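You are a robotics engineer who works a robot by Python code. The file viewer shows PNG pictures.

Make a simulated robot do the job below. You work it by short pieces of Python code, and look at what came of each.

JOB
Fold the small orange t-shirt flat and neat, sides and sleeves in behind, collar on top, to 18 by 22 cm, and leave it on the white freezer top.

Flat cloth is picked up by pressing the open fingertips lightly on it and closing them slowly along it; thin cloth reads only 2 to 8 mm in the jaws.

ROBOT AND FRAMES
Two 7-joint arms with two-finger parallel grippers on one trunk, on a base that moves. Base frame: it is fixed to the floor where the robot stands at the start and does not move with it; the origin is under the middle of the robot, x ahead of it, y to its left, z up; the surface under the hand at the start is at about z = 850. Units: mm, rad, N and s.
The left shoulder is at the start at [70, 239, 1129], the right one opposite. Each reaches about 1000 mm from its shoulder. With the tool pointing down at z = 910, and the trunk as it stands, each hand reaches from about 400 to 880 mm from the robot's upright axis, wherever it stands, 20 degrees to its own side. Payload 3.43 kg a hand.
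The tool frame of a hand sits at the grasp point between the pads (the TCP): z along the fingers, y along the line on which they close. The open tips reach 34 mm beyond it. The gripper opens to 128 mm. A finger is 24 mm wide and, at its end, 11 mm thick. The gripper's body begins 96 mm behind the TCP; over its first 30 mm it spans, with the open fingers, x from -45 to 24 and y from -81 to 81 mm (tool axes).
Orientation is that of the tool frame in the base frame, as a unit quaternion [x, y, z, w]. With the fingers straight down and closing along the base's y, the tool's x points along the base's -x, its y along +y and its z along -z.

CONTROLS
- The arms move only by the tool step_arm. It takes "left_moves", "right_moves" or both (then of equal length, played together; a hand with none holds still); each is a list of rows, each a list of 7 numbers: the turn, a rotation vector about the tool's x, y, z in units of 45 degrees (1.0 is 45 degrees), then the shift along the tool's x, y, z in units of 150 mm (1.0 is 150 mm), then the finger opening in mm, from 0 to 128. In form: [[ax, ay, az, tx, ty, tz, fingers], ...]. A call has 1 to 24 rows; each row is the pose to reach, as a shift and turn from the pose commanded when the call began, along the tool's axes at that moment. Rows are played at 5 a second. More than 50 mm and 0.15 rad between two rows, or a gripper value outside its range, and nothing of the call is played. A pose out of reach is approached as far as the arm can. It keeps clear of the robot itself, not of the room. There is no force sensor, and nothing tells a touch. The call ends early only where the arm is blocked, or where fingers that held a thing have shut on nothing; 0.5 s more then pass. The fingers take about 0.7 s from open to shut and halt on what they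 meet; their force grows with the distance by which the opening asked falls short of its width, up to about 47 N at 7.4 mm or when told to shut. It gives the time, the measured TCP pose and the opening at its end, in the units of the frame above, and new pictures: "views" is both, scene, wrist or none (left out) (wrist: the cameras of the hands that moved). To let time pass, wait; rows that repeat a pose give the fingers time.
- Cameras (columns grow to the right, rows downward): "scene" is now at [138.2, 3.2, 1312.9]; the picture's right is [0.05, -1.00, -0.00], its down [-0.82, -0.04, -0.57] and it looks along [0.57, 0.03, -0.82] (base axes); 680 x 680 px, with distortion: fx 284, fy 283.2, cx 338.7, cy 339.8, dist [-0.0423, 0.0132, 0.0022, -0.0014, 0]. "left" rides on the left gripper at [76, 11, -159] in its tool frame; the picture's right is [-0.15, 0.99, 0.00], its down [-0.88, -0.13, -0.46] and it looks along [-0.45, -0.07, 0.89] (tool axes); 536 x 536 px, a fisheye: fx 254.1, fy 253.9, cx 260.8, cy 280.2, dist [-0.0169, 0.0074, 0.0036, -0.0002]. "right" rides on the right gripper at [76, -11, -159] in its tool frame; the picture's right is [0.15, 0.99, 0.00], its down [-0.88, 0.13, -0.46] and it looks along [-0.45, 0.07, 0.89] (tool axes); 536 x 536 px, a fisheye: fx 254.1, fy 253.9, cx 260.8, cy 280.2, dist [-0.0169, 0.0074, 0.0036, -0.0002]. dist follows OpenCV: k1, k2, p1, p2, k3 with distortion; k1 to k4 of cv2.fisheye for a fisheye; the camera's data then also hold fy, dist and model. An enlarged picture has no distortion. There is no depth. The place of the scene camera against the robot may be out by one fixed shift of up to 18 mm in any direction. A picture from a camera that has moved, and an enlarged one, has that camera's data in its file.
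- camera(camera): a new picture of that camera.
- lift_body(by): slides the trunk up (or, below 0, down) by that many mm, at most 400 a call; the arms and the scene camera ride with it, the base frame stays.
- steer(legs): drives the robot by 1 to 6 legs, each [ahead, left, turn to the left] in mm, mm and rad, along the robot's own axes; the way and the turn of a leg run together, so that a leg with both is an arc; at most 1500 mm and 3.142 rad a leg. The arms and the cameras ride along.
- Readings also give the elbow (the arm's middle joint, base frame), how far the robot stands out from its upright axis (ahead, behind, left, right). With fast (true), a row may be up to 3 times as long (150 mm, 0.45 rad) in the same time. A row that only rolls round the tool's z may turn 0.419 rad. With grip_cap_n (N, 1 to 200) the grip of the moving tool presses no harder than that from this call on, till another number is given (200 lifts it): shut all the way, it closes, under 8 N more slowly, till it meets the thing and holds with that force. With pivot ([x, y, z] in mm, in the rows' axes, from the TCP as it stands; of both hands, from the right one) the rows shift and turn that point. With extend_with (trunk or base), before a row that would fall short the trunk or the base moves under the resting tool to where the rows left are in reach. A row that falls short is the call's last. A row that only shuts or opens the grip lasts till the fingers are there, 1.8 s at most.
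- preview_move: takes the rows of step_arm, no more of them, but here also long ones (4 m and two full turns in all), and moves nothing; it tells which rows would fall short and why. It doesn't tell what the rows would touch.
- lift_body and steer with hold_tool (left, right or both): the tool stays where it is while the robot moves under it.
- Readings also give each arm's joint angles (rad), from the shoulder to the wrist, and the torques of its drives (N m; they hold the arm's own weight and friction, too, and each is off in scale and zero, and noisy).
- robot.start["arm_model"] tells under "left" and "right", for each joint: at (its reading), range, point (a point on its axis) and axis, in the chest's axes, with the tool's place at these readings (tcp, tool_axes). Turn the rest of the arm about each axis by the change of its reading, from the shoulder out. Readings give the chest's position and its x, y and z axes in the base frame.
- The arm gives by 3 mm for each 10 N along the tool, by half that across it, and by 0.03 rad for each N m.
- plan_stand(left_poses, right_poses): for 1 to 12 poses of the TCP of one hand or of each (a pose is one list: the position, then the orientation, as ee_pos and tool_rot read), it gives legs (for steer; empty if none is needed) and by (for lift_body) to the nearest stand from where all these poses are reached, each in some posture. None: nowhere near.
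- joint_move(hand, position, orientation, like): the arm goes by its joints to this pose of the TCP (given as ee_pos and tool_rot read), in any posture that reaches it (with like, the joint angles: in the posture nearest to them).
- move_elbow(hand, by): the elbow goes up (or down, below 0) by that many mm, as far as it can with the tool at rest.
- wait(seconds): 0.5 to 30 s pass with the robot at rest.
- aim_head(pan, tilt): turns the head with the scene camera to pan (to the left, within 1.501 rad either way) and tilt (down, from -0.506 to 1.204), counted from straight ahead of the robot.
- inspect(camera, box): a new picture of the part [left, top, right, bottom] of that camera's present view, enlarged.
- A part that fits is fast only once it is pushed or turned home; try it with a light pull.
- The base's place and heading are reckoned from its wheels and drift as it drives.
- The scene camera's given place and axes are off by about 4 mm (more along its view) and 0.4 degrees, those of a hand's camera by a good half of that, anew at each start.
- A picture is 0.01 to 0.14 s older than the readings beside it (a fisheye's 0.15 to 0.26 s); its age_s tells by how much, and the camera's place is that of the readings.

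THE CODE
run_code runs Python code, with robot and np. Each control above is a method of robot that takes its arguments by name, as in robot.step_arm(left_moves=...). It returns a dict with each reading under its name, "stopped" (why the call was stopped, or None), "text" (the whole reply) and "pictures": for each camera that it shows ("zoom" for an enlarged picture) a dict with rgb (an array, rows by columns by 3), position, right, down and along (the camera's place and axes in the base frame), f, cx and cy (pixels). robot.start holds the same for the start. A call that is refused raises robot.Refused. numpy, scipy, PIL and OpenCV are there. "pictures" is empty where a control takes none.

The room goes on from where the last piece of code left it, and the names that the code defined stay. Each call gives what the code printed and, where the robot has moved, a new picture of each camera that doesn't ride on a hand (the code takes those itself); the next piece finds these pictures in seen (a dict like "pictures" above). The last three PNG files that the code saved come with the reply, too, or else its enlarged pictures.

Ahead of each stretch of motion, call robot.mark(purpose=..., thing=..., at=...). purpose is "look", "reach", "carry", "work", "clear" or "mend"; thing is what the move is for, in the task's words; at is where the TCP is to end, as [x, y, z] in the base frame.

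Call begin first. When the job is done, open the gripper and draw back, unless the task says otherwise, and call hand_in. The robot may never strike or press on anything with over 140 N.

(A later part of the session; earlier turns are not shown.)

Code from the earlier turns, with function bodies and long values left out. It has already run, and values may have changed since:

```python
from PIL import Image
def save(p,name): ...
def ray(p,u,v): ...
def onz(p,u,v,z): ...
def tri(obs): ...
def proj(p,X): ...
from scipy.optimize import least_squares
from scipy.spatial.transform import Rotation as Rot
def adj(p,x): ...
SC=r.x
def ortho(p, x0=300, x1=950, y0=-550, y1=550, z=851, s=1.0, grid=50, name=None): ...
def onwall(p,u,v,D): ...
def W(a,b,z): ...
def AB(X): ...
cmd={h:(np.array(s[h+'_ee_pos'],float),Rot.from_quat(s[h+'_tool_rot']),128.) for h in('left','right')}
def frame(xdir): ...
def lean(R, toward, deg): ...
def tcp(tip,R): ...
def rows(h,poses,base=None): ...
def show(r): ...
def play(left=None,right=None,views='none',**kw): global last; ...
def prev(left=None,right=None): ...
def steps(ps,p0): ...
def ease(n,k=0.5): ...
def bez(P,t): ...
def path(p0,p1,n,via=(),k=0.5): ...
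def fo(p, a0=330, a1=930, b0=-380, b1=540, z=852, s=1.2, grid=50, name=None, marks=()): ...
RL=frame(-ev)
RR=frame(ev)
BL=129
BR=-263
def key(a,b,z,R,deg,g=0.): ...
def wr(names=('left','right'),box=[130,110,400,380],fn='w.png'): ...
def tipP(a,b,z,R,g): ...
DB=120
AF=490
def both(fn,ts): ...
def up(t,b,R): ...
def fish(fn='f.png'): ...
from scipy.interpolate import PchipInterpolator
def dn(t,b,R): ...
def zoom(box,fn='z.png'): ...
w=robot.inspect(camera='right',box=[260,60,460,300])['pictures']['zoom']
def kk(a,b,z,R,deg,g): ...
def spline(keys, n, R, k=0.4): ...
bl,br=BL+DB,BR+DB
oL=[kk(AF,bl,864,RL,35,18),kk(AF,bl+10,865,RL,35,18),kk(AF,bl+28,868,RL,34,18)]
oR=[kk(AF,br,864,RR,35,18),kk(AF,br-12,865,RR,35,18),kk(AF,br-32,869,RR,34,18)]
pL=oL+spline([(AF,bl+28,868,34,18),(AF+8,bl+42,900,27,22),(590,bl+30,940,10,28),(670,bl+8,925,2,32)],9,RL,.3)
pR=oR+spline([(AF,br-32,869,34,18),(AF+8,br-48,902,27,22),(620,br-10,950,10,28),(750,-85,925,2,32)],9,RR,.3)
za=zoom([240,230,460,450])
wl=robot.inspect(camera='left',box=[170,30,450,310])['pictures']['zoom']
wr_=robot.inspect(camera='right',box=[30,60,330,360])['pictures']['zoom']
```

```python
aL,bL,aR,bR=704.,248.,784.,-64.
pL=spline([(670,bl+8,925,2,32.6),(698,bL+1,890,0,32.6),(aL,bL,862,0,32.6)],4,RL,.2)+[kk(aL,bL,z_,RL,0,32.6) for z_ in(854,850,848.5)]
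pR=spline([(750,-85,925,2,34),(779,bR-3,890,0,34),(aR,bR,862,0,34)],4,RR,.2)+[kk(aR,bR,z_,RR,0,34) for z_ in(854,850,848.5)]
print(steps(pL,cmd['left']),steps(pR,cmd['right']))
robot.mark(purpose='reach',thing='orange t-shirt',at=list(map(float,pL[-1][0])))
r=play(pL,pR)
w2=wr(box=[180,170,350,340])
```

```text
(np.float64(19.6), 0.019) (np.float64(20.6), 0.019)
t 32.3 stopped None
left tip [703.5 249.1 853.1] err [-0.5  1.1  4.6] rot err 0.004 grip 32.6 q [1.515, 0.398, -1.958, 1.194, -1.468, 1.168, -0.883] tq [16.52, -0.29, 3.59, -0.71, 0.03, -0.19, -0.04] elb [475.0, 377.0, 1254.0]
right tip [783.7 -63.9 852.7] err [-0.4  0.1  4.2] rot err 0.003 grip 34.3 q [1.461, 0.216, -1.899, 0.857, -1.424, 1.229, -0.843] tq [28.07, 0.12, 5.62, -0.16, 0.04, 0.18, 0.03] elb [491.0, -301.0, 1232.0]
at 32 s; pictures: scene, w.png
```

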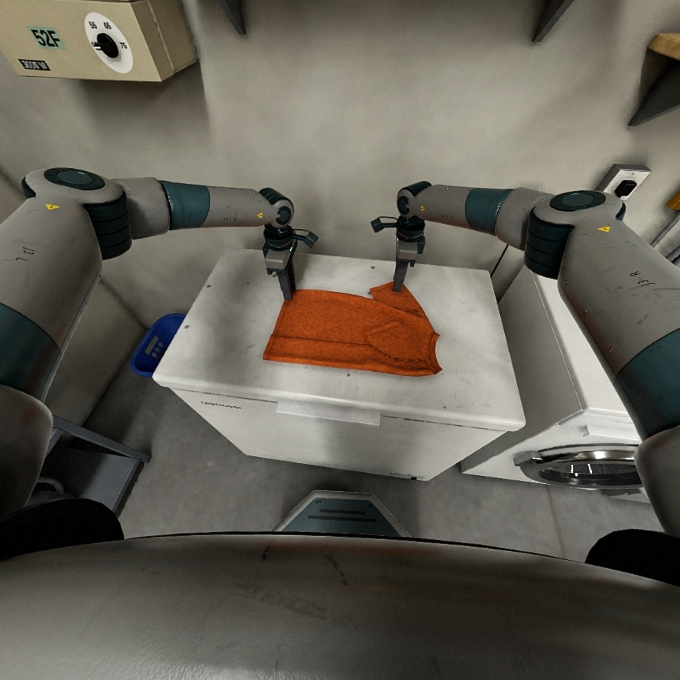

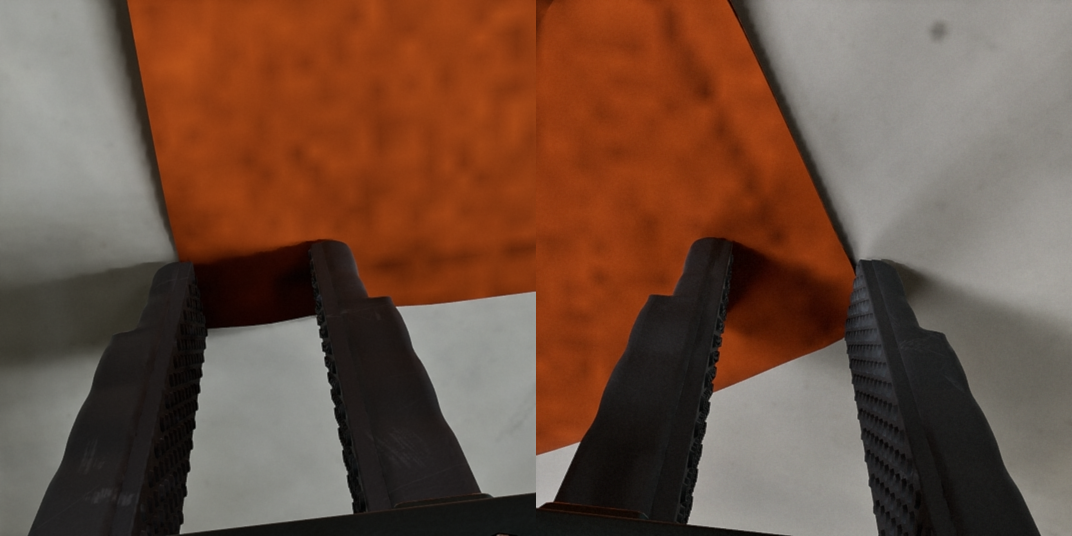

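```python
gs=[29,25.5,22,18.5,15,12,0,0]
ef=[29,25.5,22,18.5,15,12,5,4]
pL=[kk(aL-(32.6-e)/2*.8,bL,848.5,RL,0,g) for g,e in zip(gs,ef)]
pR=[kk(aR-(34-e)/2*.5,bR,848.5,RR,0,g) for g,e in zip(gs,ef)]
robot.mark(purpose='work',thing='orange t-shirt',at=list(map(float,pL[-1][0])))
r=play(pL,pR)
w2=wr(box=[160,150,370,360])
za=zoom([240,230,460,450],None)
fo(za,400,900,-250,330,z=854,s=1.6,name='o.png')
```

```text
t 34.2 stopped None
left tip [693.3 248.5 853.3] err [0.6 0.5 4.8] rot err 0.009 grip 4.4 q [1.522, 0.419, -1.965, 1.255, -1.489, 1.155, -0.843] tq [16.17, 0.11, 3.34, -0.24, 0.26, 0.31, 0.05] elb [472.0, 386.0, 1257.0]
right tip [777.1 -63.2 852.7] err [0.3 0.9 4.2] rot err 0.013 grip 2.7 q [1.47, 0.234, -1.908, 0.915, -1.44, 1.218, -0.801] tq [28.7, 1.1, 4.9, 0.6, 0.08, 0.28, 0.13] elb [491.0, -309.0, 1236.0]
at 34 s; pictures: scene, w.png, o.png
```

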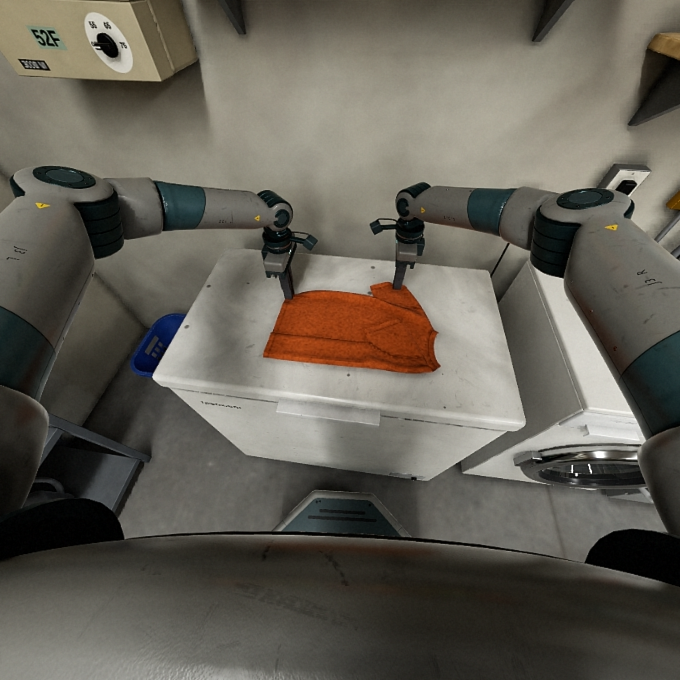

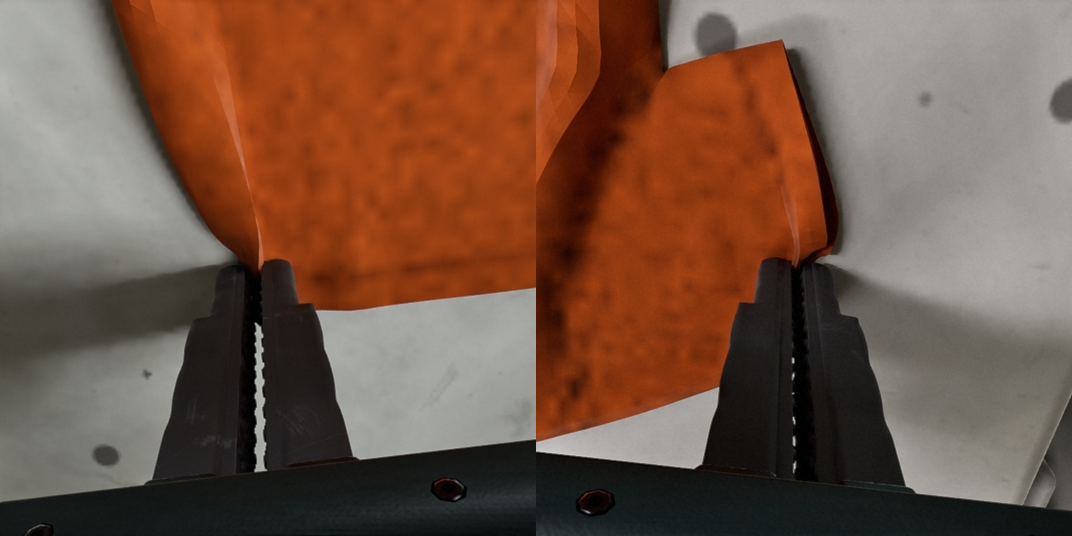

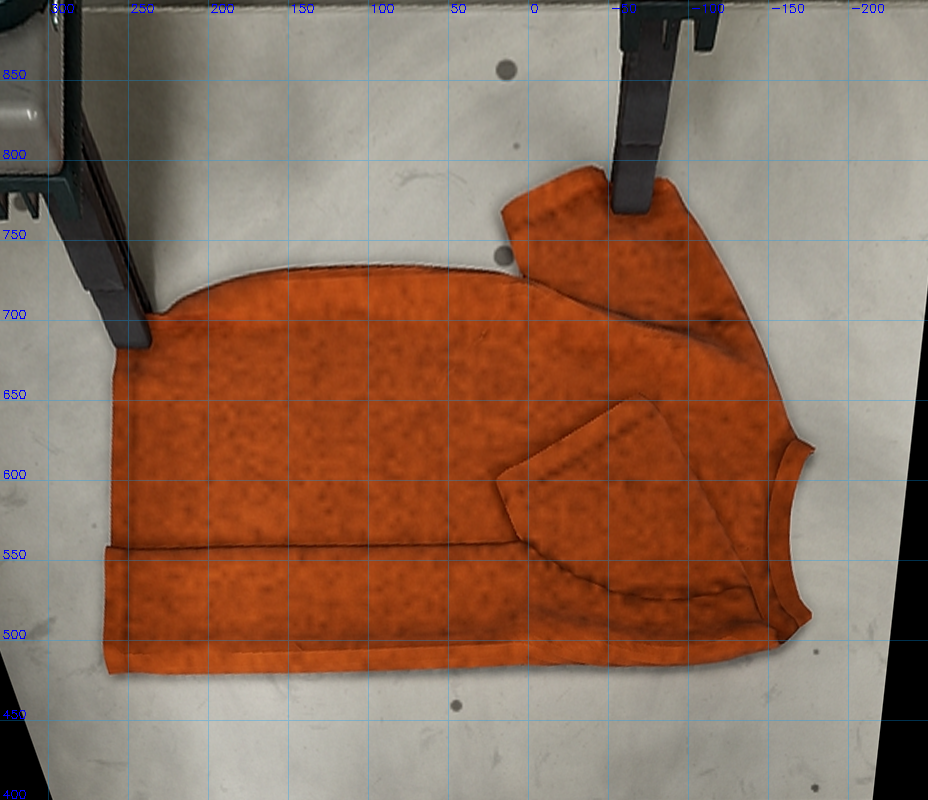

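```python
def timed(keys,n,R,k=.5):
    K=np.array(keys,float); P=PchipInterpolator(K[:,0],K[:,1:])
    return [kk(q[0],q[1],q[2],R,q[3],q[4]) for q in P(ease(n,k))]
T=[0,.1,.31,.5,.72,.92,1]
kR=[(777,848.5,0),(765,880,0),(722,942,5),(665,972,15),(600,945,28),(556,895,37),(541,874,40)]
kL=[(692.6,848.5,0),(690,864,0),(680,878,8),(663,888,20),(648,884,33),(638,875,42),(634,870,45)]
pR=timed([(t,a,bR,z_,d,0) for t,(a,z_,d) in zip(T,kR)],20,RR)
pL=timed([(t,a,bL,z_,d,0) for t,(a,z_,d) in zip(T,kL)],20,RL)
print(steps(pL,cmd['left']),steps(pR,cmd['right']))
prev(pL,pR)
robot.mark(purpose='work',thing='orange t-shirt',at=list(map(float,pR[-1][0])))
r=play(pL,pR)
za=zoom([240,230,460,450])
f2=fish()
fo(za,400,900,-250,330,z=856,s=1.6,name='o.png')
```

```text
(np.float64(9.1), 0.072) (np.float64(23.9), 0.067)
every row is in reach
t 39.3 stopped None
left tip [632.8 249.5 870.9] err [-1.   1.7  1. ] rot err 0.003 grip 4.1 q [1.25, 0.768, -1.84, 2.077, -2.866, 1.182, 0.042] tq [13.11, 1.38, 5.59, 2.39, -0.99, 0.25, 0.0] elb [380.0, 514.0, 1178.0]
right tip [540.  -62.9 875.4] err [-0.9  1.3  1.4] rot err 0.003 grip 2.7 q [1.497, 0.375, -2.224, 2.309, -2.676, 1.585, 0.726] tq [22.23, 0.62, 5.97, 4.38, -0.47, 0.62, 0.16] elb [476.0, -372.0, 1240.0]
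at 39 s; pictures: scene, z.png, f.png, o.png
```

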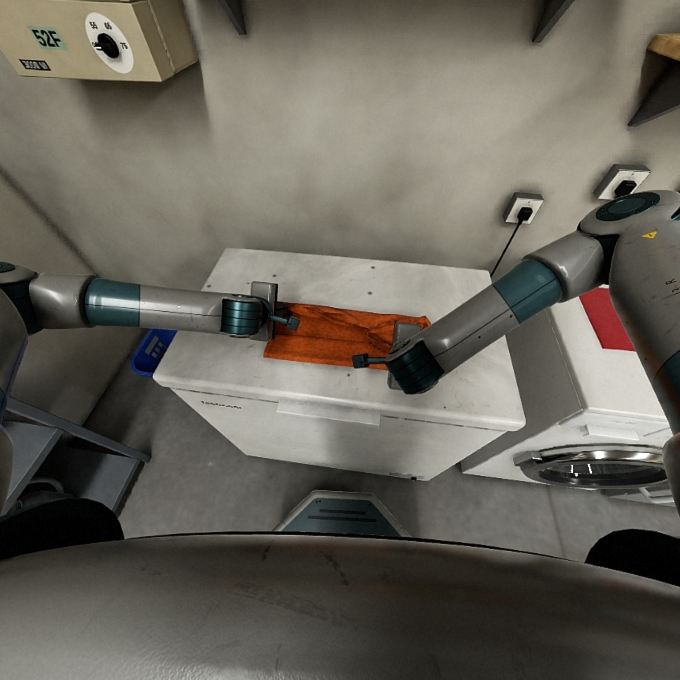

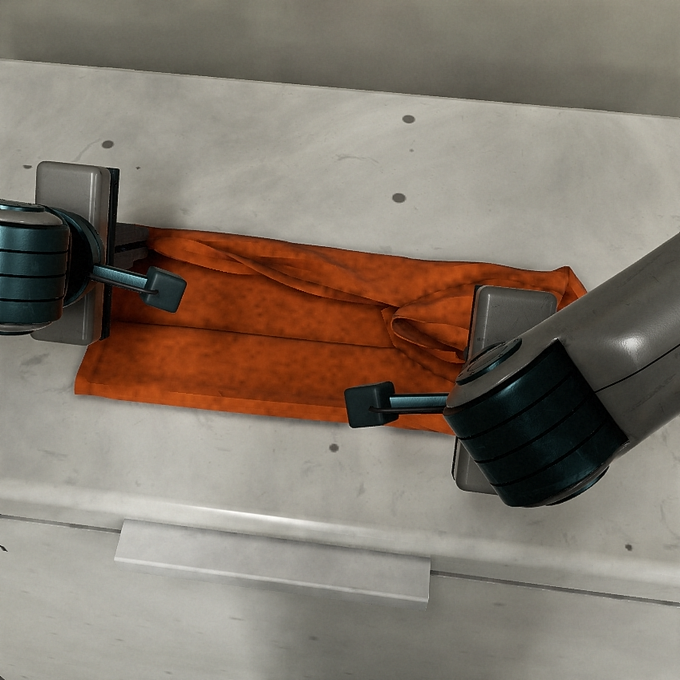

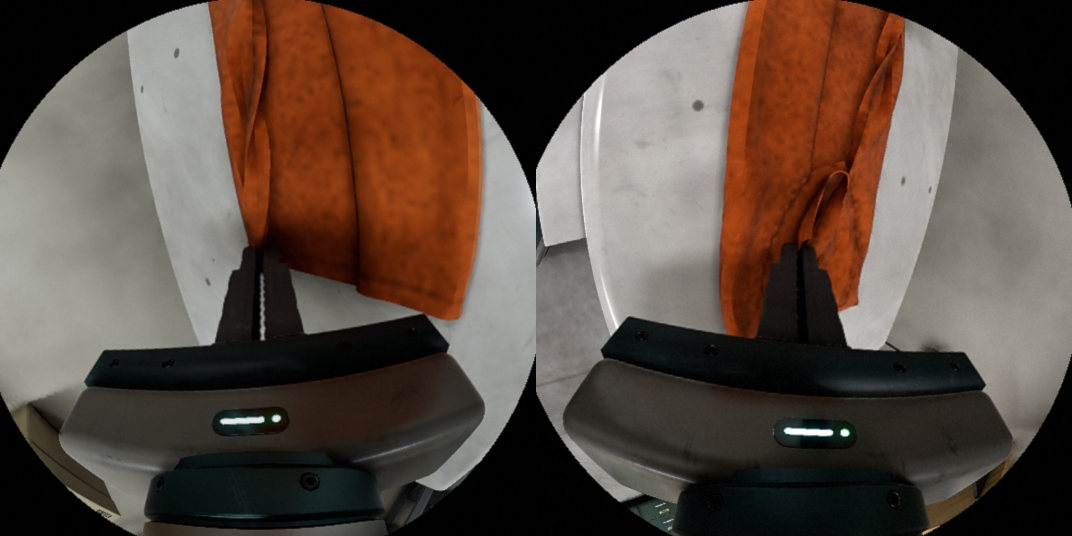

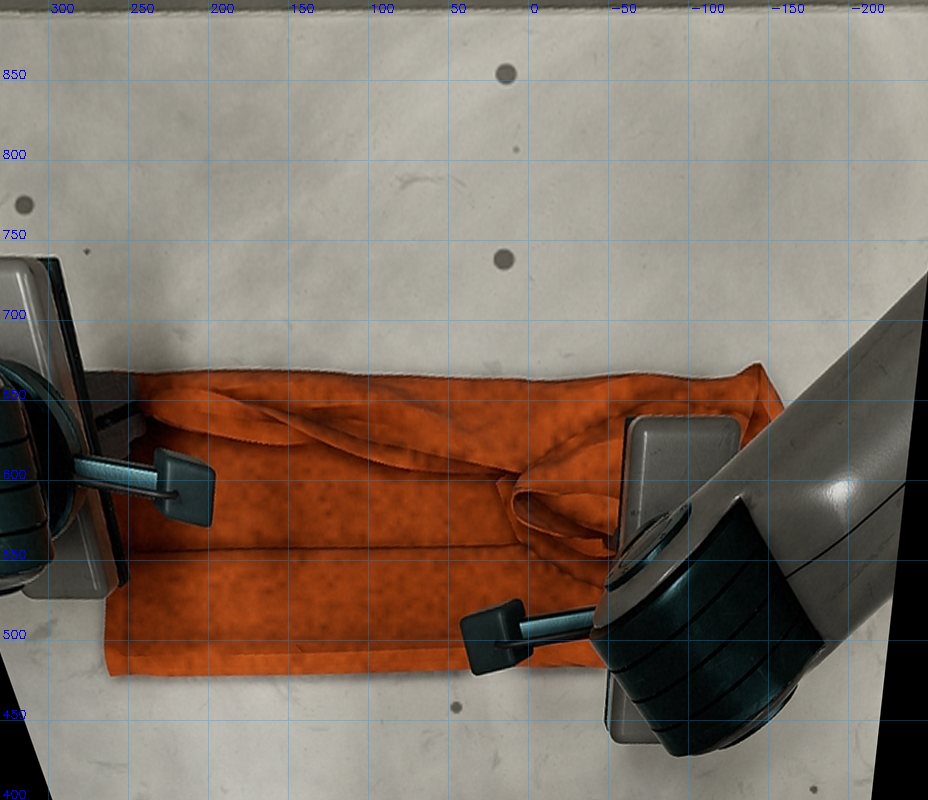

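```python
zb=zoom([270,285,400,385])
wl=robot.inspect(camera='left',box=[150,20,400,290])['pictures']['zoom']
wr_=robot.inspect(camera='right',box=[170,90,380,330])['pictures']['zoom']
Image.fromarray(np.hstack([wl['rgb'],wr_['rgb']])).resize((1608,804),Image.LANCZOS).save('w.png')
```

```text
at 39 s; pictures: z.png, w.png
```

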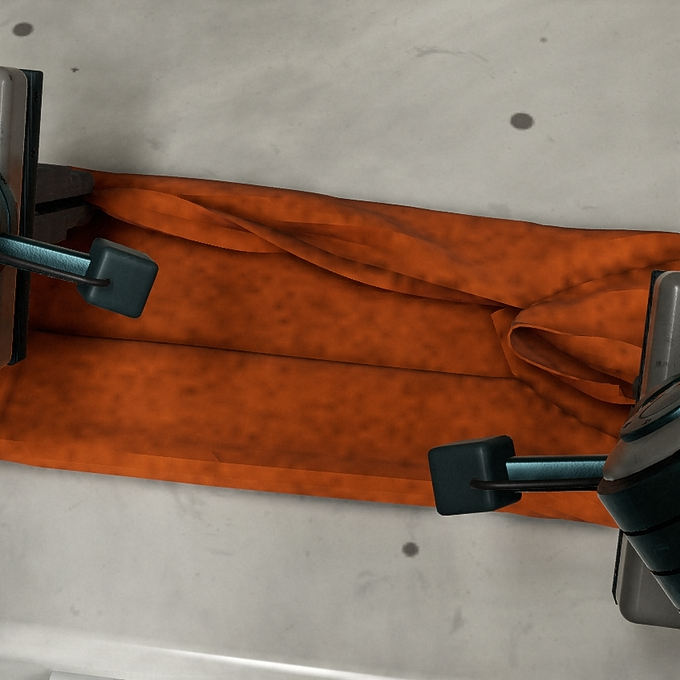

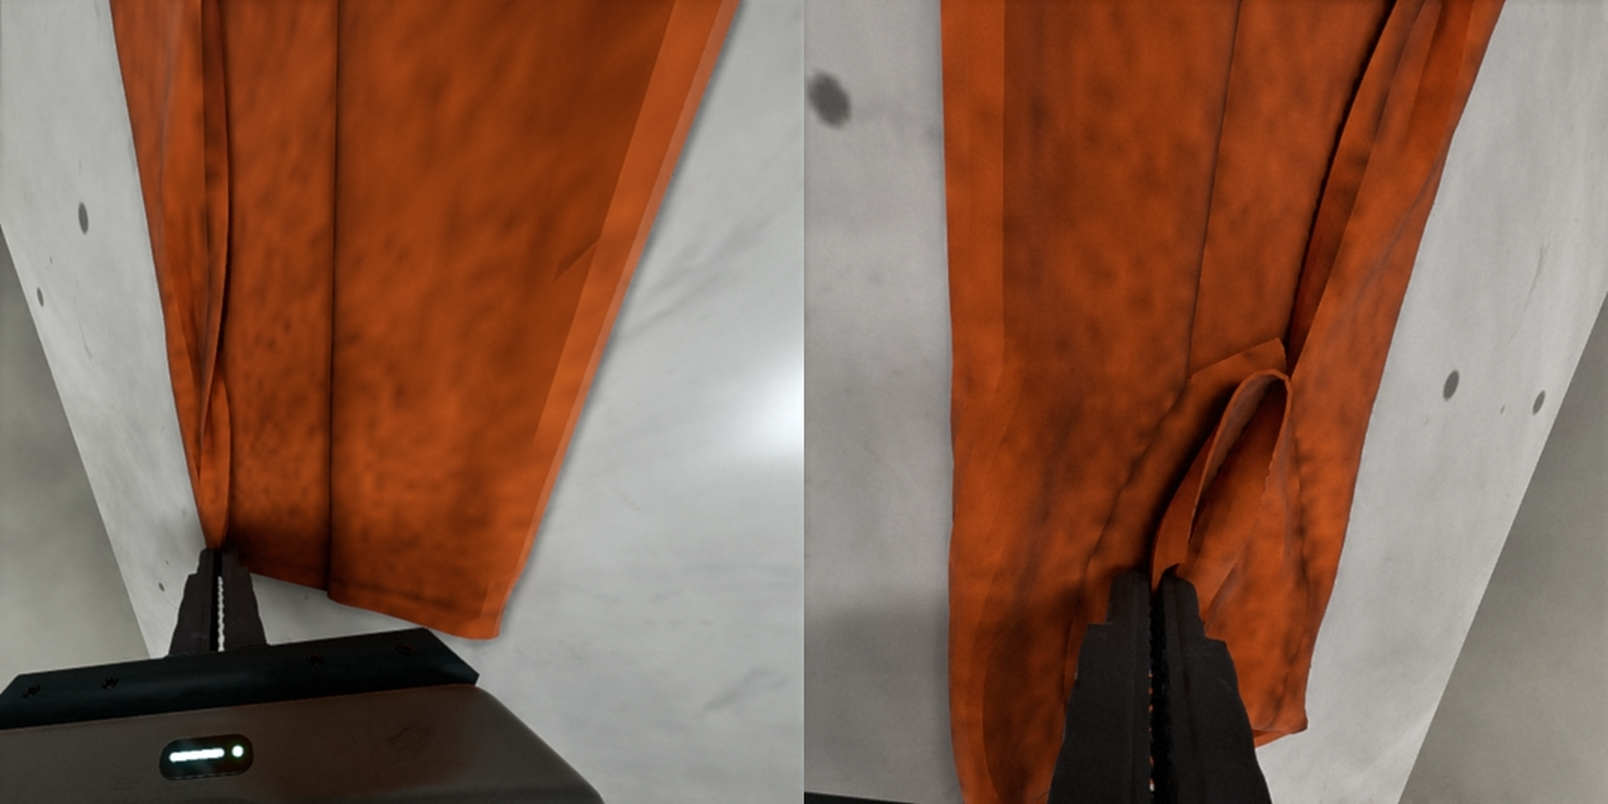

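```python
oL=[kk(638,bL,874,RL,45,16),kk(638,bL,875,RL,45,16)]
oR=[kk(545,bR,878,RR,40,16),kk(545,bR,879,RR,40,16)]
pL=oL+timed([(0,638,bL,875,45,16),(.3,612,bL,876,45,16),(.55,588,bL+2,879,44,16),(.75,578,bL+12,900,36,24),(1,590,bL+25,950,15,36)],12,RL,.2)
pR=oR+timed([(0,545,bR,879,40,16),(.3,524,bR,881,38,16),(.55,504,bR-2,886,35,16),(.75,498,bR-20,912,29,24),(1,500,bR-75,965,12,36)],12,RR,.2)
print(steps(pL,cmd['left']),steps(pR,cmd['right']))
prev(pL,pR)
robot.mark(purpose='clear',thing='orange t-shirt',at=list(map(float,pR[-1][0])))
r=play(pL,pR)
za=zoom([240,230,460,450])
f2=fish()
fo(za,400,900,-250,330,z=856,s=1.6,name='o.png')
```

```text
(np.float64(21.3), 0.127) (np.float64(27.1), 0.104)
left hand would fall short: row 6, 7, 8 (row 6: joint 5 at its end (1 is at the shoulder); short by 8.0 mm and 0.0 rad; another posture of the arm reaches the last pose; with extend_with the robot looks for a place from which the rows are in reach)
t 41.0 stopped None
left tip [617.2 249.  877.6] err [  9.6 -24.9 -81.1] rot err 0.522 grip 16.3 q [1.189, 0.796, -1.759, 2.133, -2.871, 1.232, -0.007] tq [11.99, 1.88, 5.85, 2.68, -1.19, -0.15, 0.06] elb [367.0, 523.0, 1163.0]
right tip [522.  -63.3 882.8] err [ 15.3  74.5 -88.7] rot err 0.455 grip 15.6 q [1.504, 0.377, -2.204, 2.356, -2.635, 1.606, 0.737] tq [21.97, 1.67, 6.47, 4.14, -0.44, 0.61, 0.09] elb [476.0, -373.0, 1243.0]
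at 41 s; pictures: scene, z.png, f.png, o.png
```

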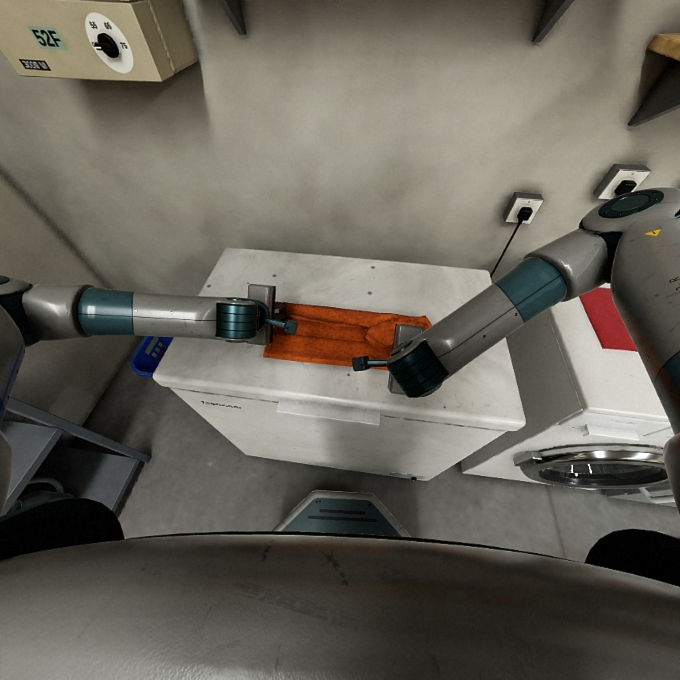

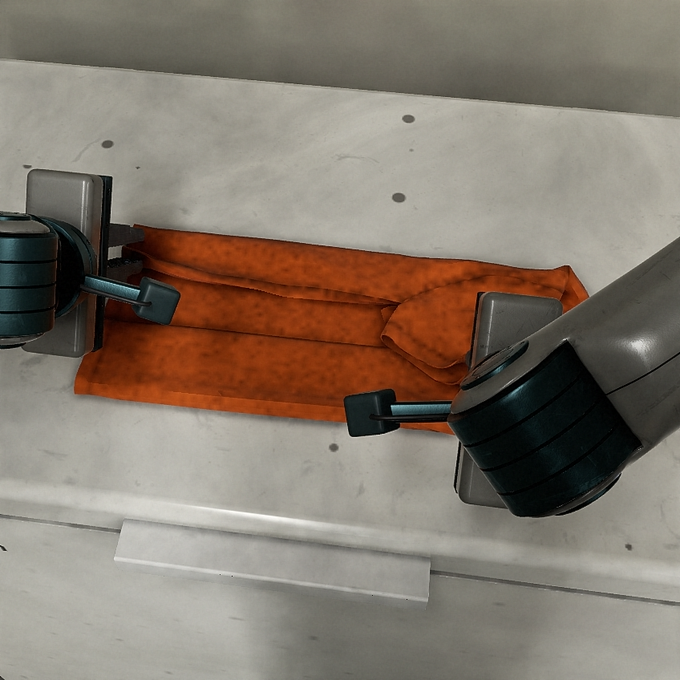

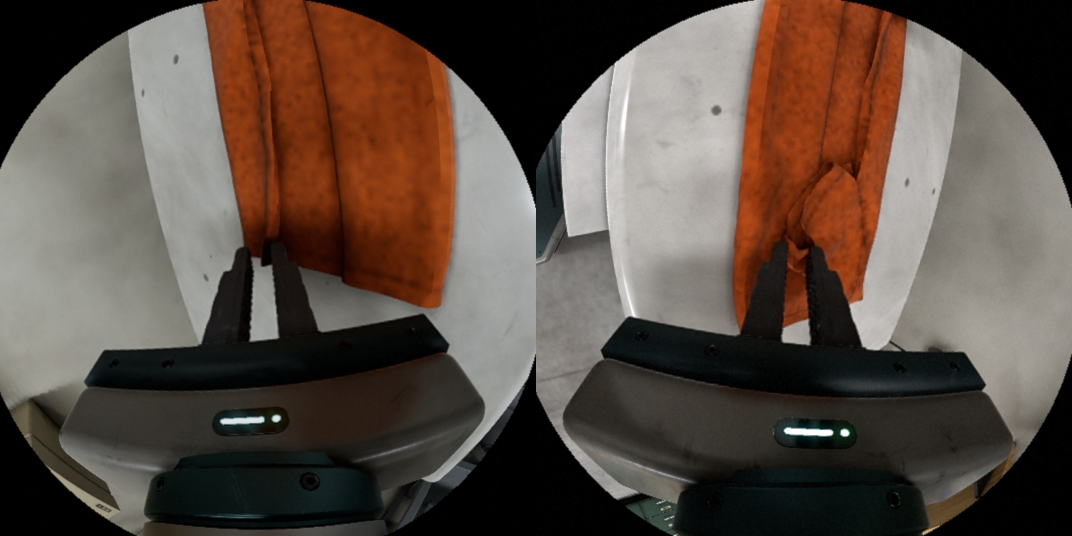

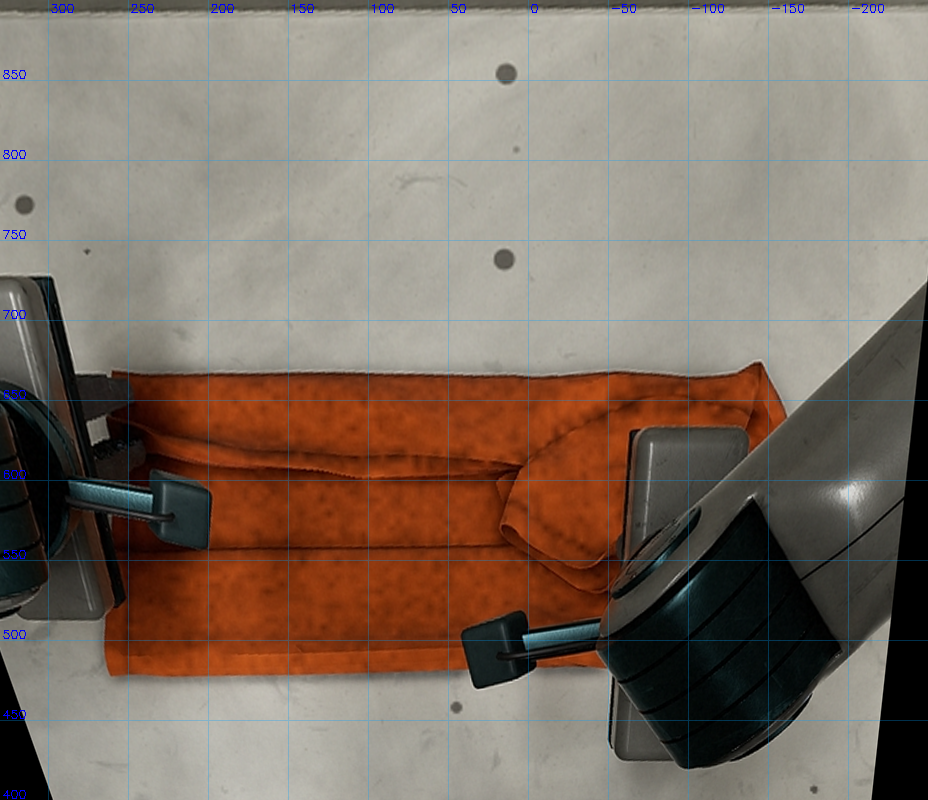

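```python
print(r['text'][:900]); print([k for k in r])
def sync(r,off=(-0.6,0.8,1.0)):
    for h in('left','right'):
        cmd[h]=(np.array(r[h+'_ee_pos'],float)-np.array(off),Rot.from_quat(r[h+'_tool_rot']),float(r[h+'_gripper_width']))
sync(r)
cmd['right']=pR[5]
print(AB(pR[5][0]+pR[5][1].apply([0,0,34])),AB(pL[5][0]+pL[5][1].apply([0,0,34])))
qL=timed([(0,618,bL,877,45,16),(.3,600,bL,876,40,16),(.55,584,bL+2,879,35,16),(.75,576,bL+12,900,28,24),(1,590,bL+25,950,12,36)],10,RL,.2)
qR=timed([(0,522,bR,882,38,16),(.3,510,bR,883,36,16),(.55,500,bR-2,887,34,16),(.75,496,bR-20,912,27,24),(1,500,bR-75,965,12,36)],10,RR,.2)
print(steps(qL,cmd['left']),steps(qR,cmd['right']))
prev(qL,qR)
```

```text
t: 41.0
left_ee_pos: [614.3, 191.1, 901.7]
left_tool_rot: [-0.621, 0.684, -0.283, 0.256]
left_gripper_width: 16.3
left_joint angles: [1.189, 0.796, -1.759, 2.133, -2.871, 1.232, -0.007]
left_joint torques: [11.99, 1.88, 5.85, 2.68, -1.19, -0.15, 0.06]
left_elbow: [367.0, 523.0, 1163.0]
left hand out of reach, approached as far as the arm can: row 6 (row 6: joint 5 at its end (1 is at the shoulder); short by 8.0 mm and 0.0 rad)
right_ee_pos: [492.6, -111.1, 909.6]
right_tool_rot: [0.7, 0.635, 0.22, 0.241]
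right_gripper_width: 15.6
right_joint angles: [1.504, 0.377, -2.204, 2.356, -2.635, 1.606, 0.737]
right_joint torques: [21.97, 1.67, 6.47, 4.14, -0.44, 0.61, 0.09]
right_elbow: [476.0, -373.0, 1243.0]
left joints allow a turn about the tool's z of: [2.967, -3.316]
right joints allow a turn about the tool's z of: [2.967, -4.014]
trunk travel left (down, up): [-769.0, 171.0]
robot x, y, he
['stopped', 'text', 't', 'left_ee_pos', 'left_tool_rot', 'left_gripper_width', 'left_joint angles', 'left_joint torques', 'left_elbow', 'left hand out of reach, approached as far as the arm can', 'right_ee_pos', 'right_tool_rot', 'right_gripper_width', 'right_joint angles', 'right_joint torques', 'right_elbow', "left joints allow a turn about the tool's z of", "right joints allow a turn about the tool's z of", 'trunk travel left (down, up)', 'robot x, y, heading', 'stands out', 'chest position', 'chest axes', 'head pan, tilt', 'pictures']
[522.6 -64.  881.2] [610.3 248.  876.1]
(np.float64(24.6), 0.112) (np.float64(32.5), 0.104)
every row is in reach
at 41 s; pictures: scene
```

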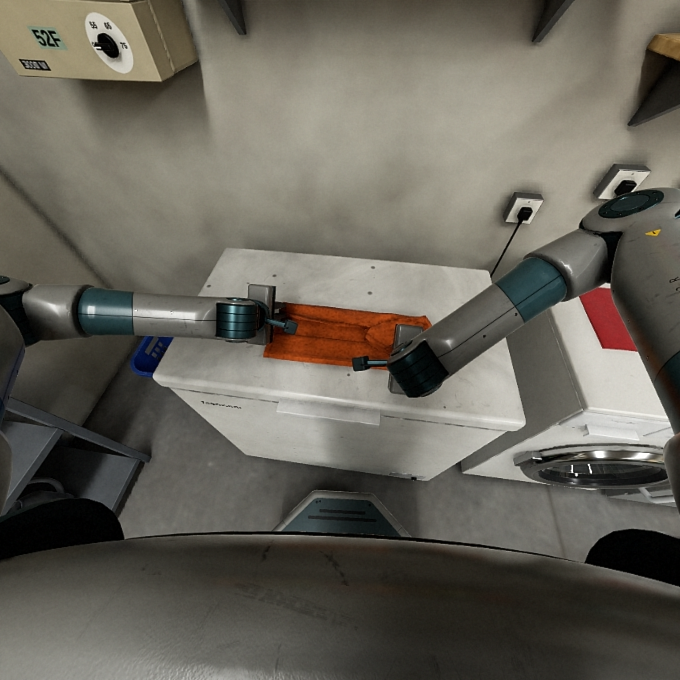

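```python
def play(left=None,right=None,views='none',**kw):
    n=len(left or right); global last
    for i in range(0,n,24):
        a={}
        if left: a['left_moves']=rows('left',left[i:i+24])
        if right: a['right_moves']=rows('right',right[i:i+24])
        last=robot.step_arm(**a,**kw)
        if last['stopped'] or any('out of reach' in k for k in last):
            print('ENDED EARLY',last['text']); sync(last); show(last); return last
        if left: cmd['left']=left[i:i+24][-1]
        if right: cmd['right']=right[i:i+24][-1]
    show(last); return last
def ok(left=None,right=None):
    a={}
    if left: a['left_moves']=rows('left',left)
    if right: a['right_moves']=rows('right',right)
    t=robot.preview_move(**a)['text']; print(t); return t.startswith('every row is in reach')
robot.mark(purpose='clear',thing='orange t-shirt',at=list(map(float,qR[-1][0])))
r=play(qL,qR)
za=zoom([240,230,460,450])
f2=fish()
fo(za,400,900,-250,330,z=856,s=1.6,name='o.png')
```

```text
t 43.7 stopped None
left tip [589.7 273.6 950.9] err [-0.   0.6  0.9] rot err 0.007 grip 36.0 q [1.51, 0.777, -1.688, 1.95, -1.859, 1.344, -0.454] tq [14.04, 0.88, 6.23, 0.81, -0.42, -0.27, 0.09] elb [397.0, 517.0, 1266.0]
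right tip [ 498.9 -137.8  966.2] err [-0.9  1.5  1.2] rot err 0.007 grip 36.0 q [1.831, 0.689, -2.089, 2.358, -1.901, 1.232, 0.246] tq [22.07, -0.06, 6.36, 1.61, -0.25, 0.33, 0.03] elb [411.0, -490.0, 1363.0]
at 44 s; pictures: scene, z.png, f.png, o.png
```

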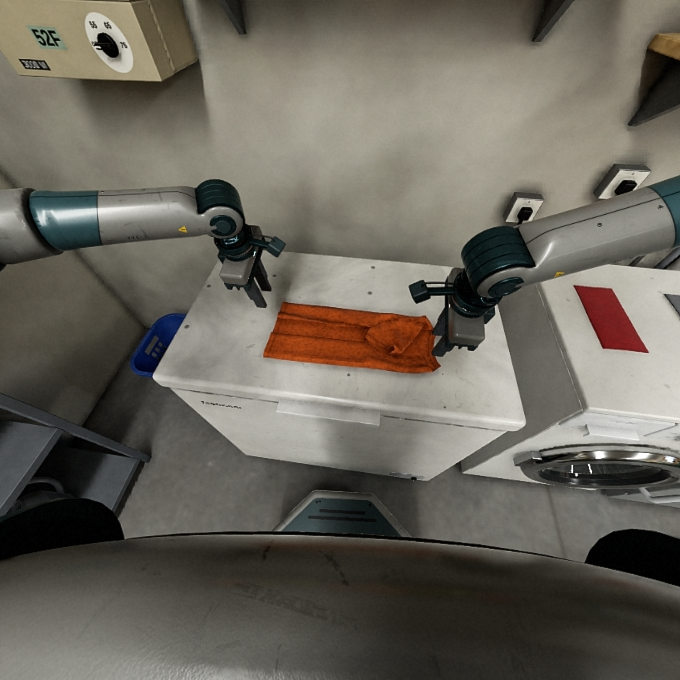

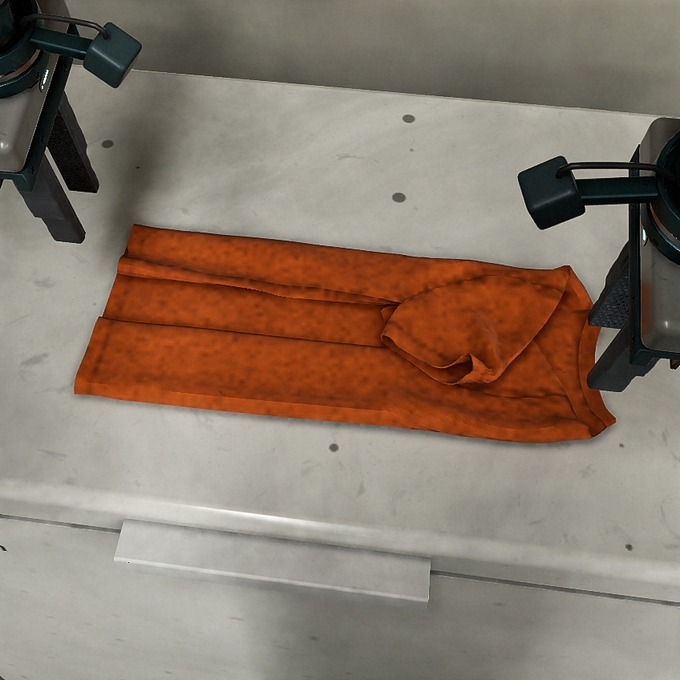

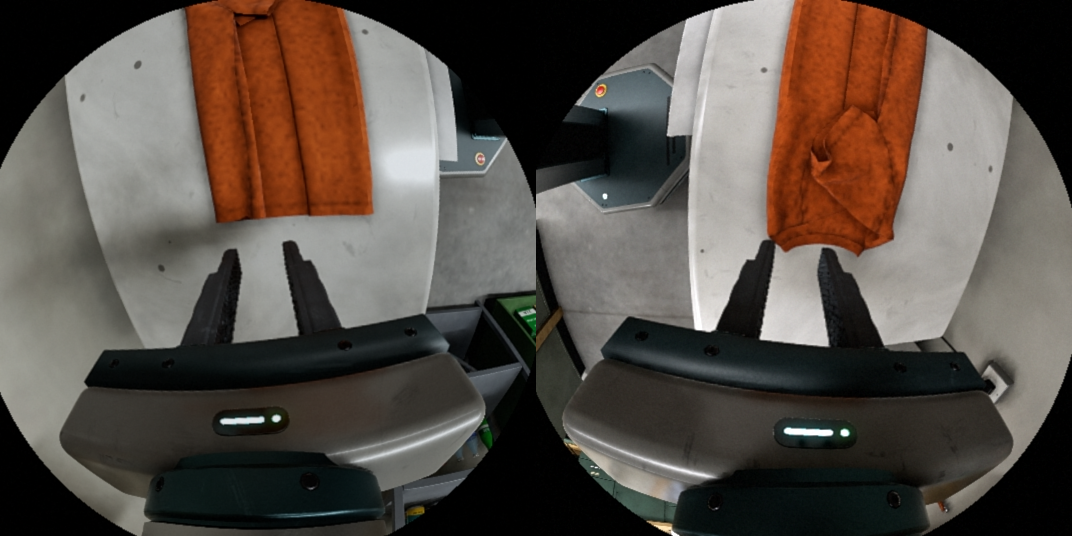

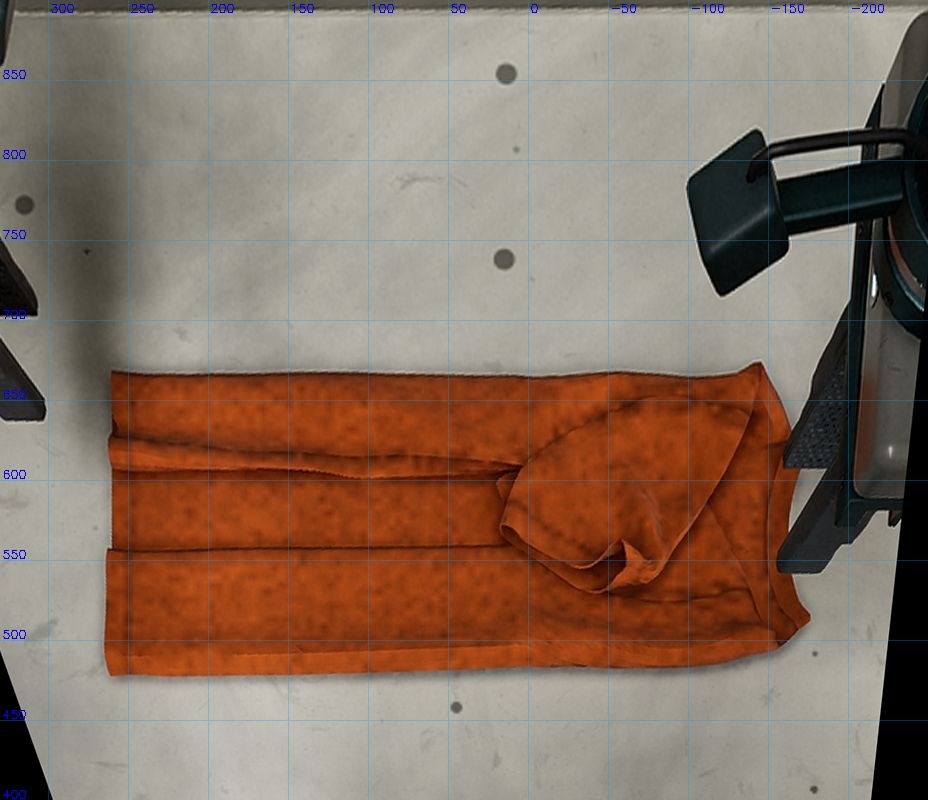

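```python
zb=zoom([355,300,450,395])
wl=robot.inspect(camera='left',box=[190,60,390,260])['pictures']['zoom']
wr_=robot.inspect(camera='right',box=[215,90,395,270])['pictures']['zoom']
Image.fromarray(np.hstack([wl['rgb'],wr_['rgb']])).resize((1608,804),Image.LANCZOS).save('w.png')
zc=zoom([255,285,345,375],'z2.png')
```

```text
at 44 s; pictures: z.png, w.png, z2.png
```

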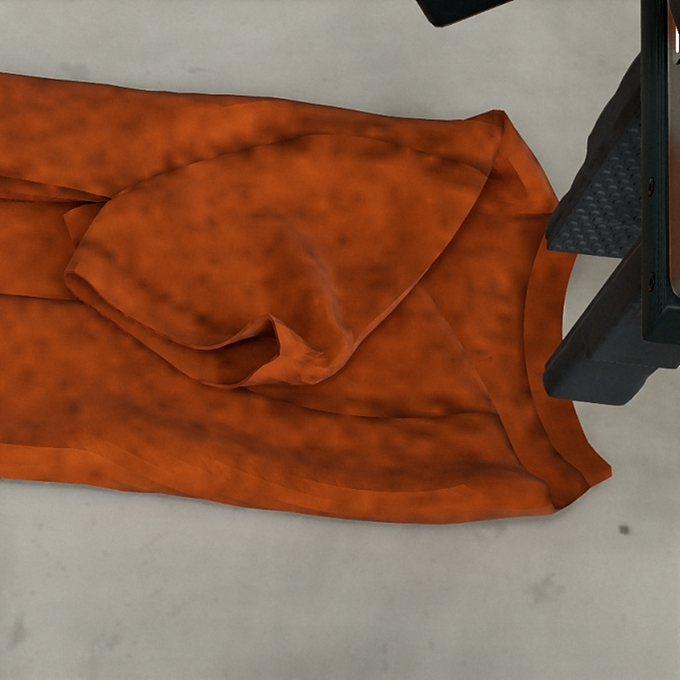

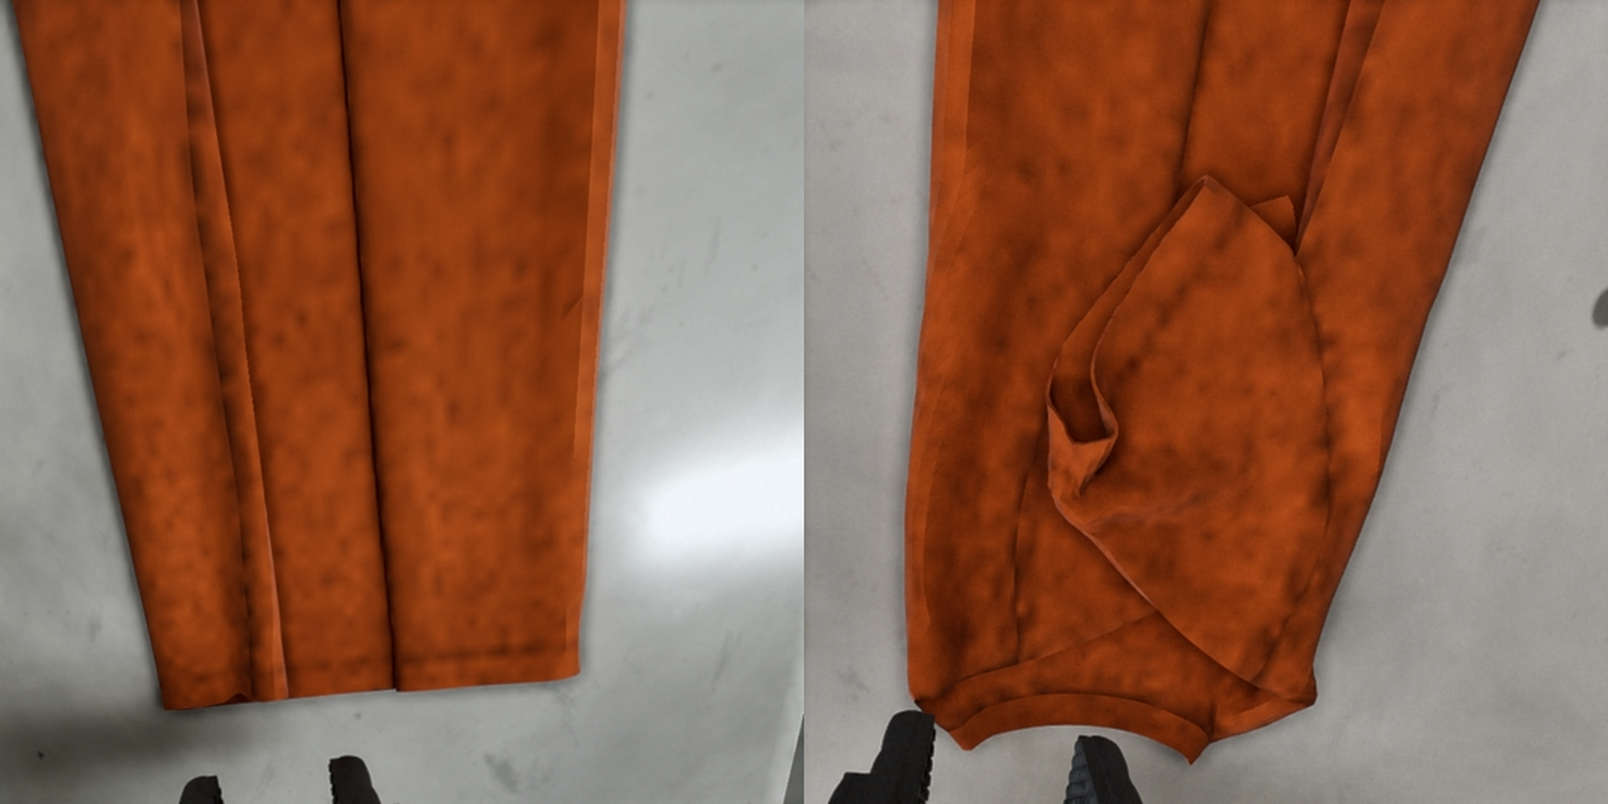

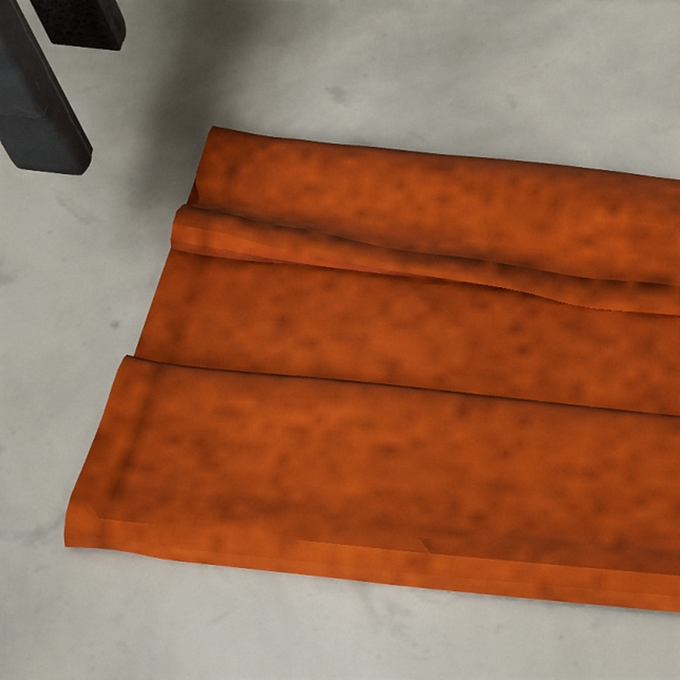

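```python
def blob(p,u,v,rad=7):
    g=p['rgb'].astype(float).mean(2);u0,v0=int(round(u)),int(round(v))
    w=g[v0-rad:v0+rad+1,u0-rad:u0+rad+1];bg=np.median(np.r_[w[0],w[-1],w[:,0],w[:,-1]])
    d=np.clip(bg-w-0.25*(bg-w.min()),0,None);yy,xx=np.mgrid[-rad:rad+1,-rad:rad+1]
    return u0+(d*xx).sum()/d.sum(),v0+(d*yy).sum()/d.sum()
fl,fr=f2['left'],f2['right']
sp=[[(fl,137.5,64.5),(fr,950-536,147)],[(fl,82.5,98.5),(fr,990.5-536,169)],[(fl,365,32),(fr,764-536,70)],[(fl,161.5,268)],[(fr,703-536,251)]]
zs=[(399,197.5),(408.5,118.5),(333.5,448),(107,144),(628.5,547.5)]
raw=robot.inspect(camera='scene',box=[240,230,460,450])['pictures']['zoom']
P=[];O=[]
for o,q in zip(sp,zs):
    o=[(p_,*blob(p_,u,v,6)) for p_,u,v in o]
    X=np.mean([onz(*k,849.7) for k in o],0);print(AB(X),[AB(onz(*k,849.7)) for k in o],tri(o) if len(o)>1 else'',AB(onz(adj(raw,SC),*blob(raw,*q,10),849.7)))
    P.append(X);O.append(blob(raw,*q,10))
P=np.array(P);O=np.array(O)
rr=least_squares(lambda x:np.r_[(proj(adj(raw,x),P)-O).ravel()/1.5,(x-SC)[3:]/0.004,(x-SC)[:3]/4],SC)
print(rr.x,rr.fun.round(1)); SC2=rr.x; SC0=SC; SC=SC2
zb=zoom([355,300,450,395],None); zc=zoom([255,285,345,375],None)
def R_(u,v): return (wr_,(u-804)/1.5,v/1.5)
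def L_(u,v): return (wl,u/1.5,v/1.5)
for n,o in dict(tip=[(zb,272,317),R_(1078,443)],farsh=[(zb,500,111),R_(1312,702)],neck=[(zb,611,472),R_(968,750)],cufflow=[(zb,66,272),R_(1207,177)],cuff1=[(zb,64,214),R_(1288,197)],
   hem1=[(zc,126,355),L_(396,691)],hemfar=[(zc,212,127),L_(168,710)],lip=[(zc,184,205),L_(250,700)]).items():
    X,e_=tri(o);print(n,AB(X),e_)
fo(fl,440,720,40,300,z=858,s=2.5,name='o1.png',grid=20)
fo(fr,440,720,-210,100,z=858,s=2.5,name='o2.png',grid=20)
```

```text
[739.2  18.  849.7] [array([739.5,  19.6, 849.7]), array([739. ,  16.4, 849.7])] (array([740.5, -53.9, 846.1]), [0.2, 0.2]) [744.5  15.1 849.7]
[854.4  16.9 849.7] [array([854.6,  18.5, 849.7]), array([854.2,  15.3, 849.7])] (array([856.3, -66.2, 846.1]), [0.2, 0.2]) [861.4  13.7 849.7]
[458.5  47.1 849.7] [array([459.9,  48.5, 849.7]), array([457.2,  45.7, 849.7])] (array([460.4,   2.7, 845.8]), [0.8, 0.8]) [461.5  45.2 849.7]
[773.1 319.6 849.7] [array([773.1, 319.6, 849.7])]  [778.8 317.6 849.7]
[ 405.3 -182.3  849.7] [array([ 405.3, -182.3,  849.7])]  [ 409.6 -180.7  849.7]
[-6.35974476e+00  6.18836513e+00 -1.21689090e+01 -1.09638371e-03
 -1.39871565e-03 -7.80620850e-03] [-0.7  0.2 -0.8  0.7 -0.6 -1.2  0.1 -0.1  1.6  0.6  0.   1.   0.8 -0.7
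  0.1  0.8]
tip [526.2 -55.4 899.3] [3.6, 3.6]
farsh [ 649.9 -138.   878.1] [0.9, 0.9]
neck [ 514.8 -179.4  848.9] [1.0, 1.0]
cufflow [562.1  18.5 864.1] [0.4, 0.4]
cuff1 [595.   21.4 855.3] [0.2, 0.2]
hem1 [552.6 265.1 854.9] [0.4, 0.4]
hemfar [662.2 262.6 856. ] [0.8, 0.8]
lip [618.8 260.9 860.6] [0.6, 0.6]
at 44 s; pictures: o1.png, o2.png
```

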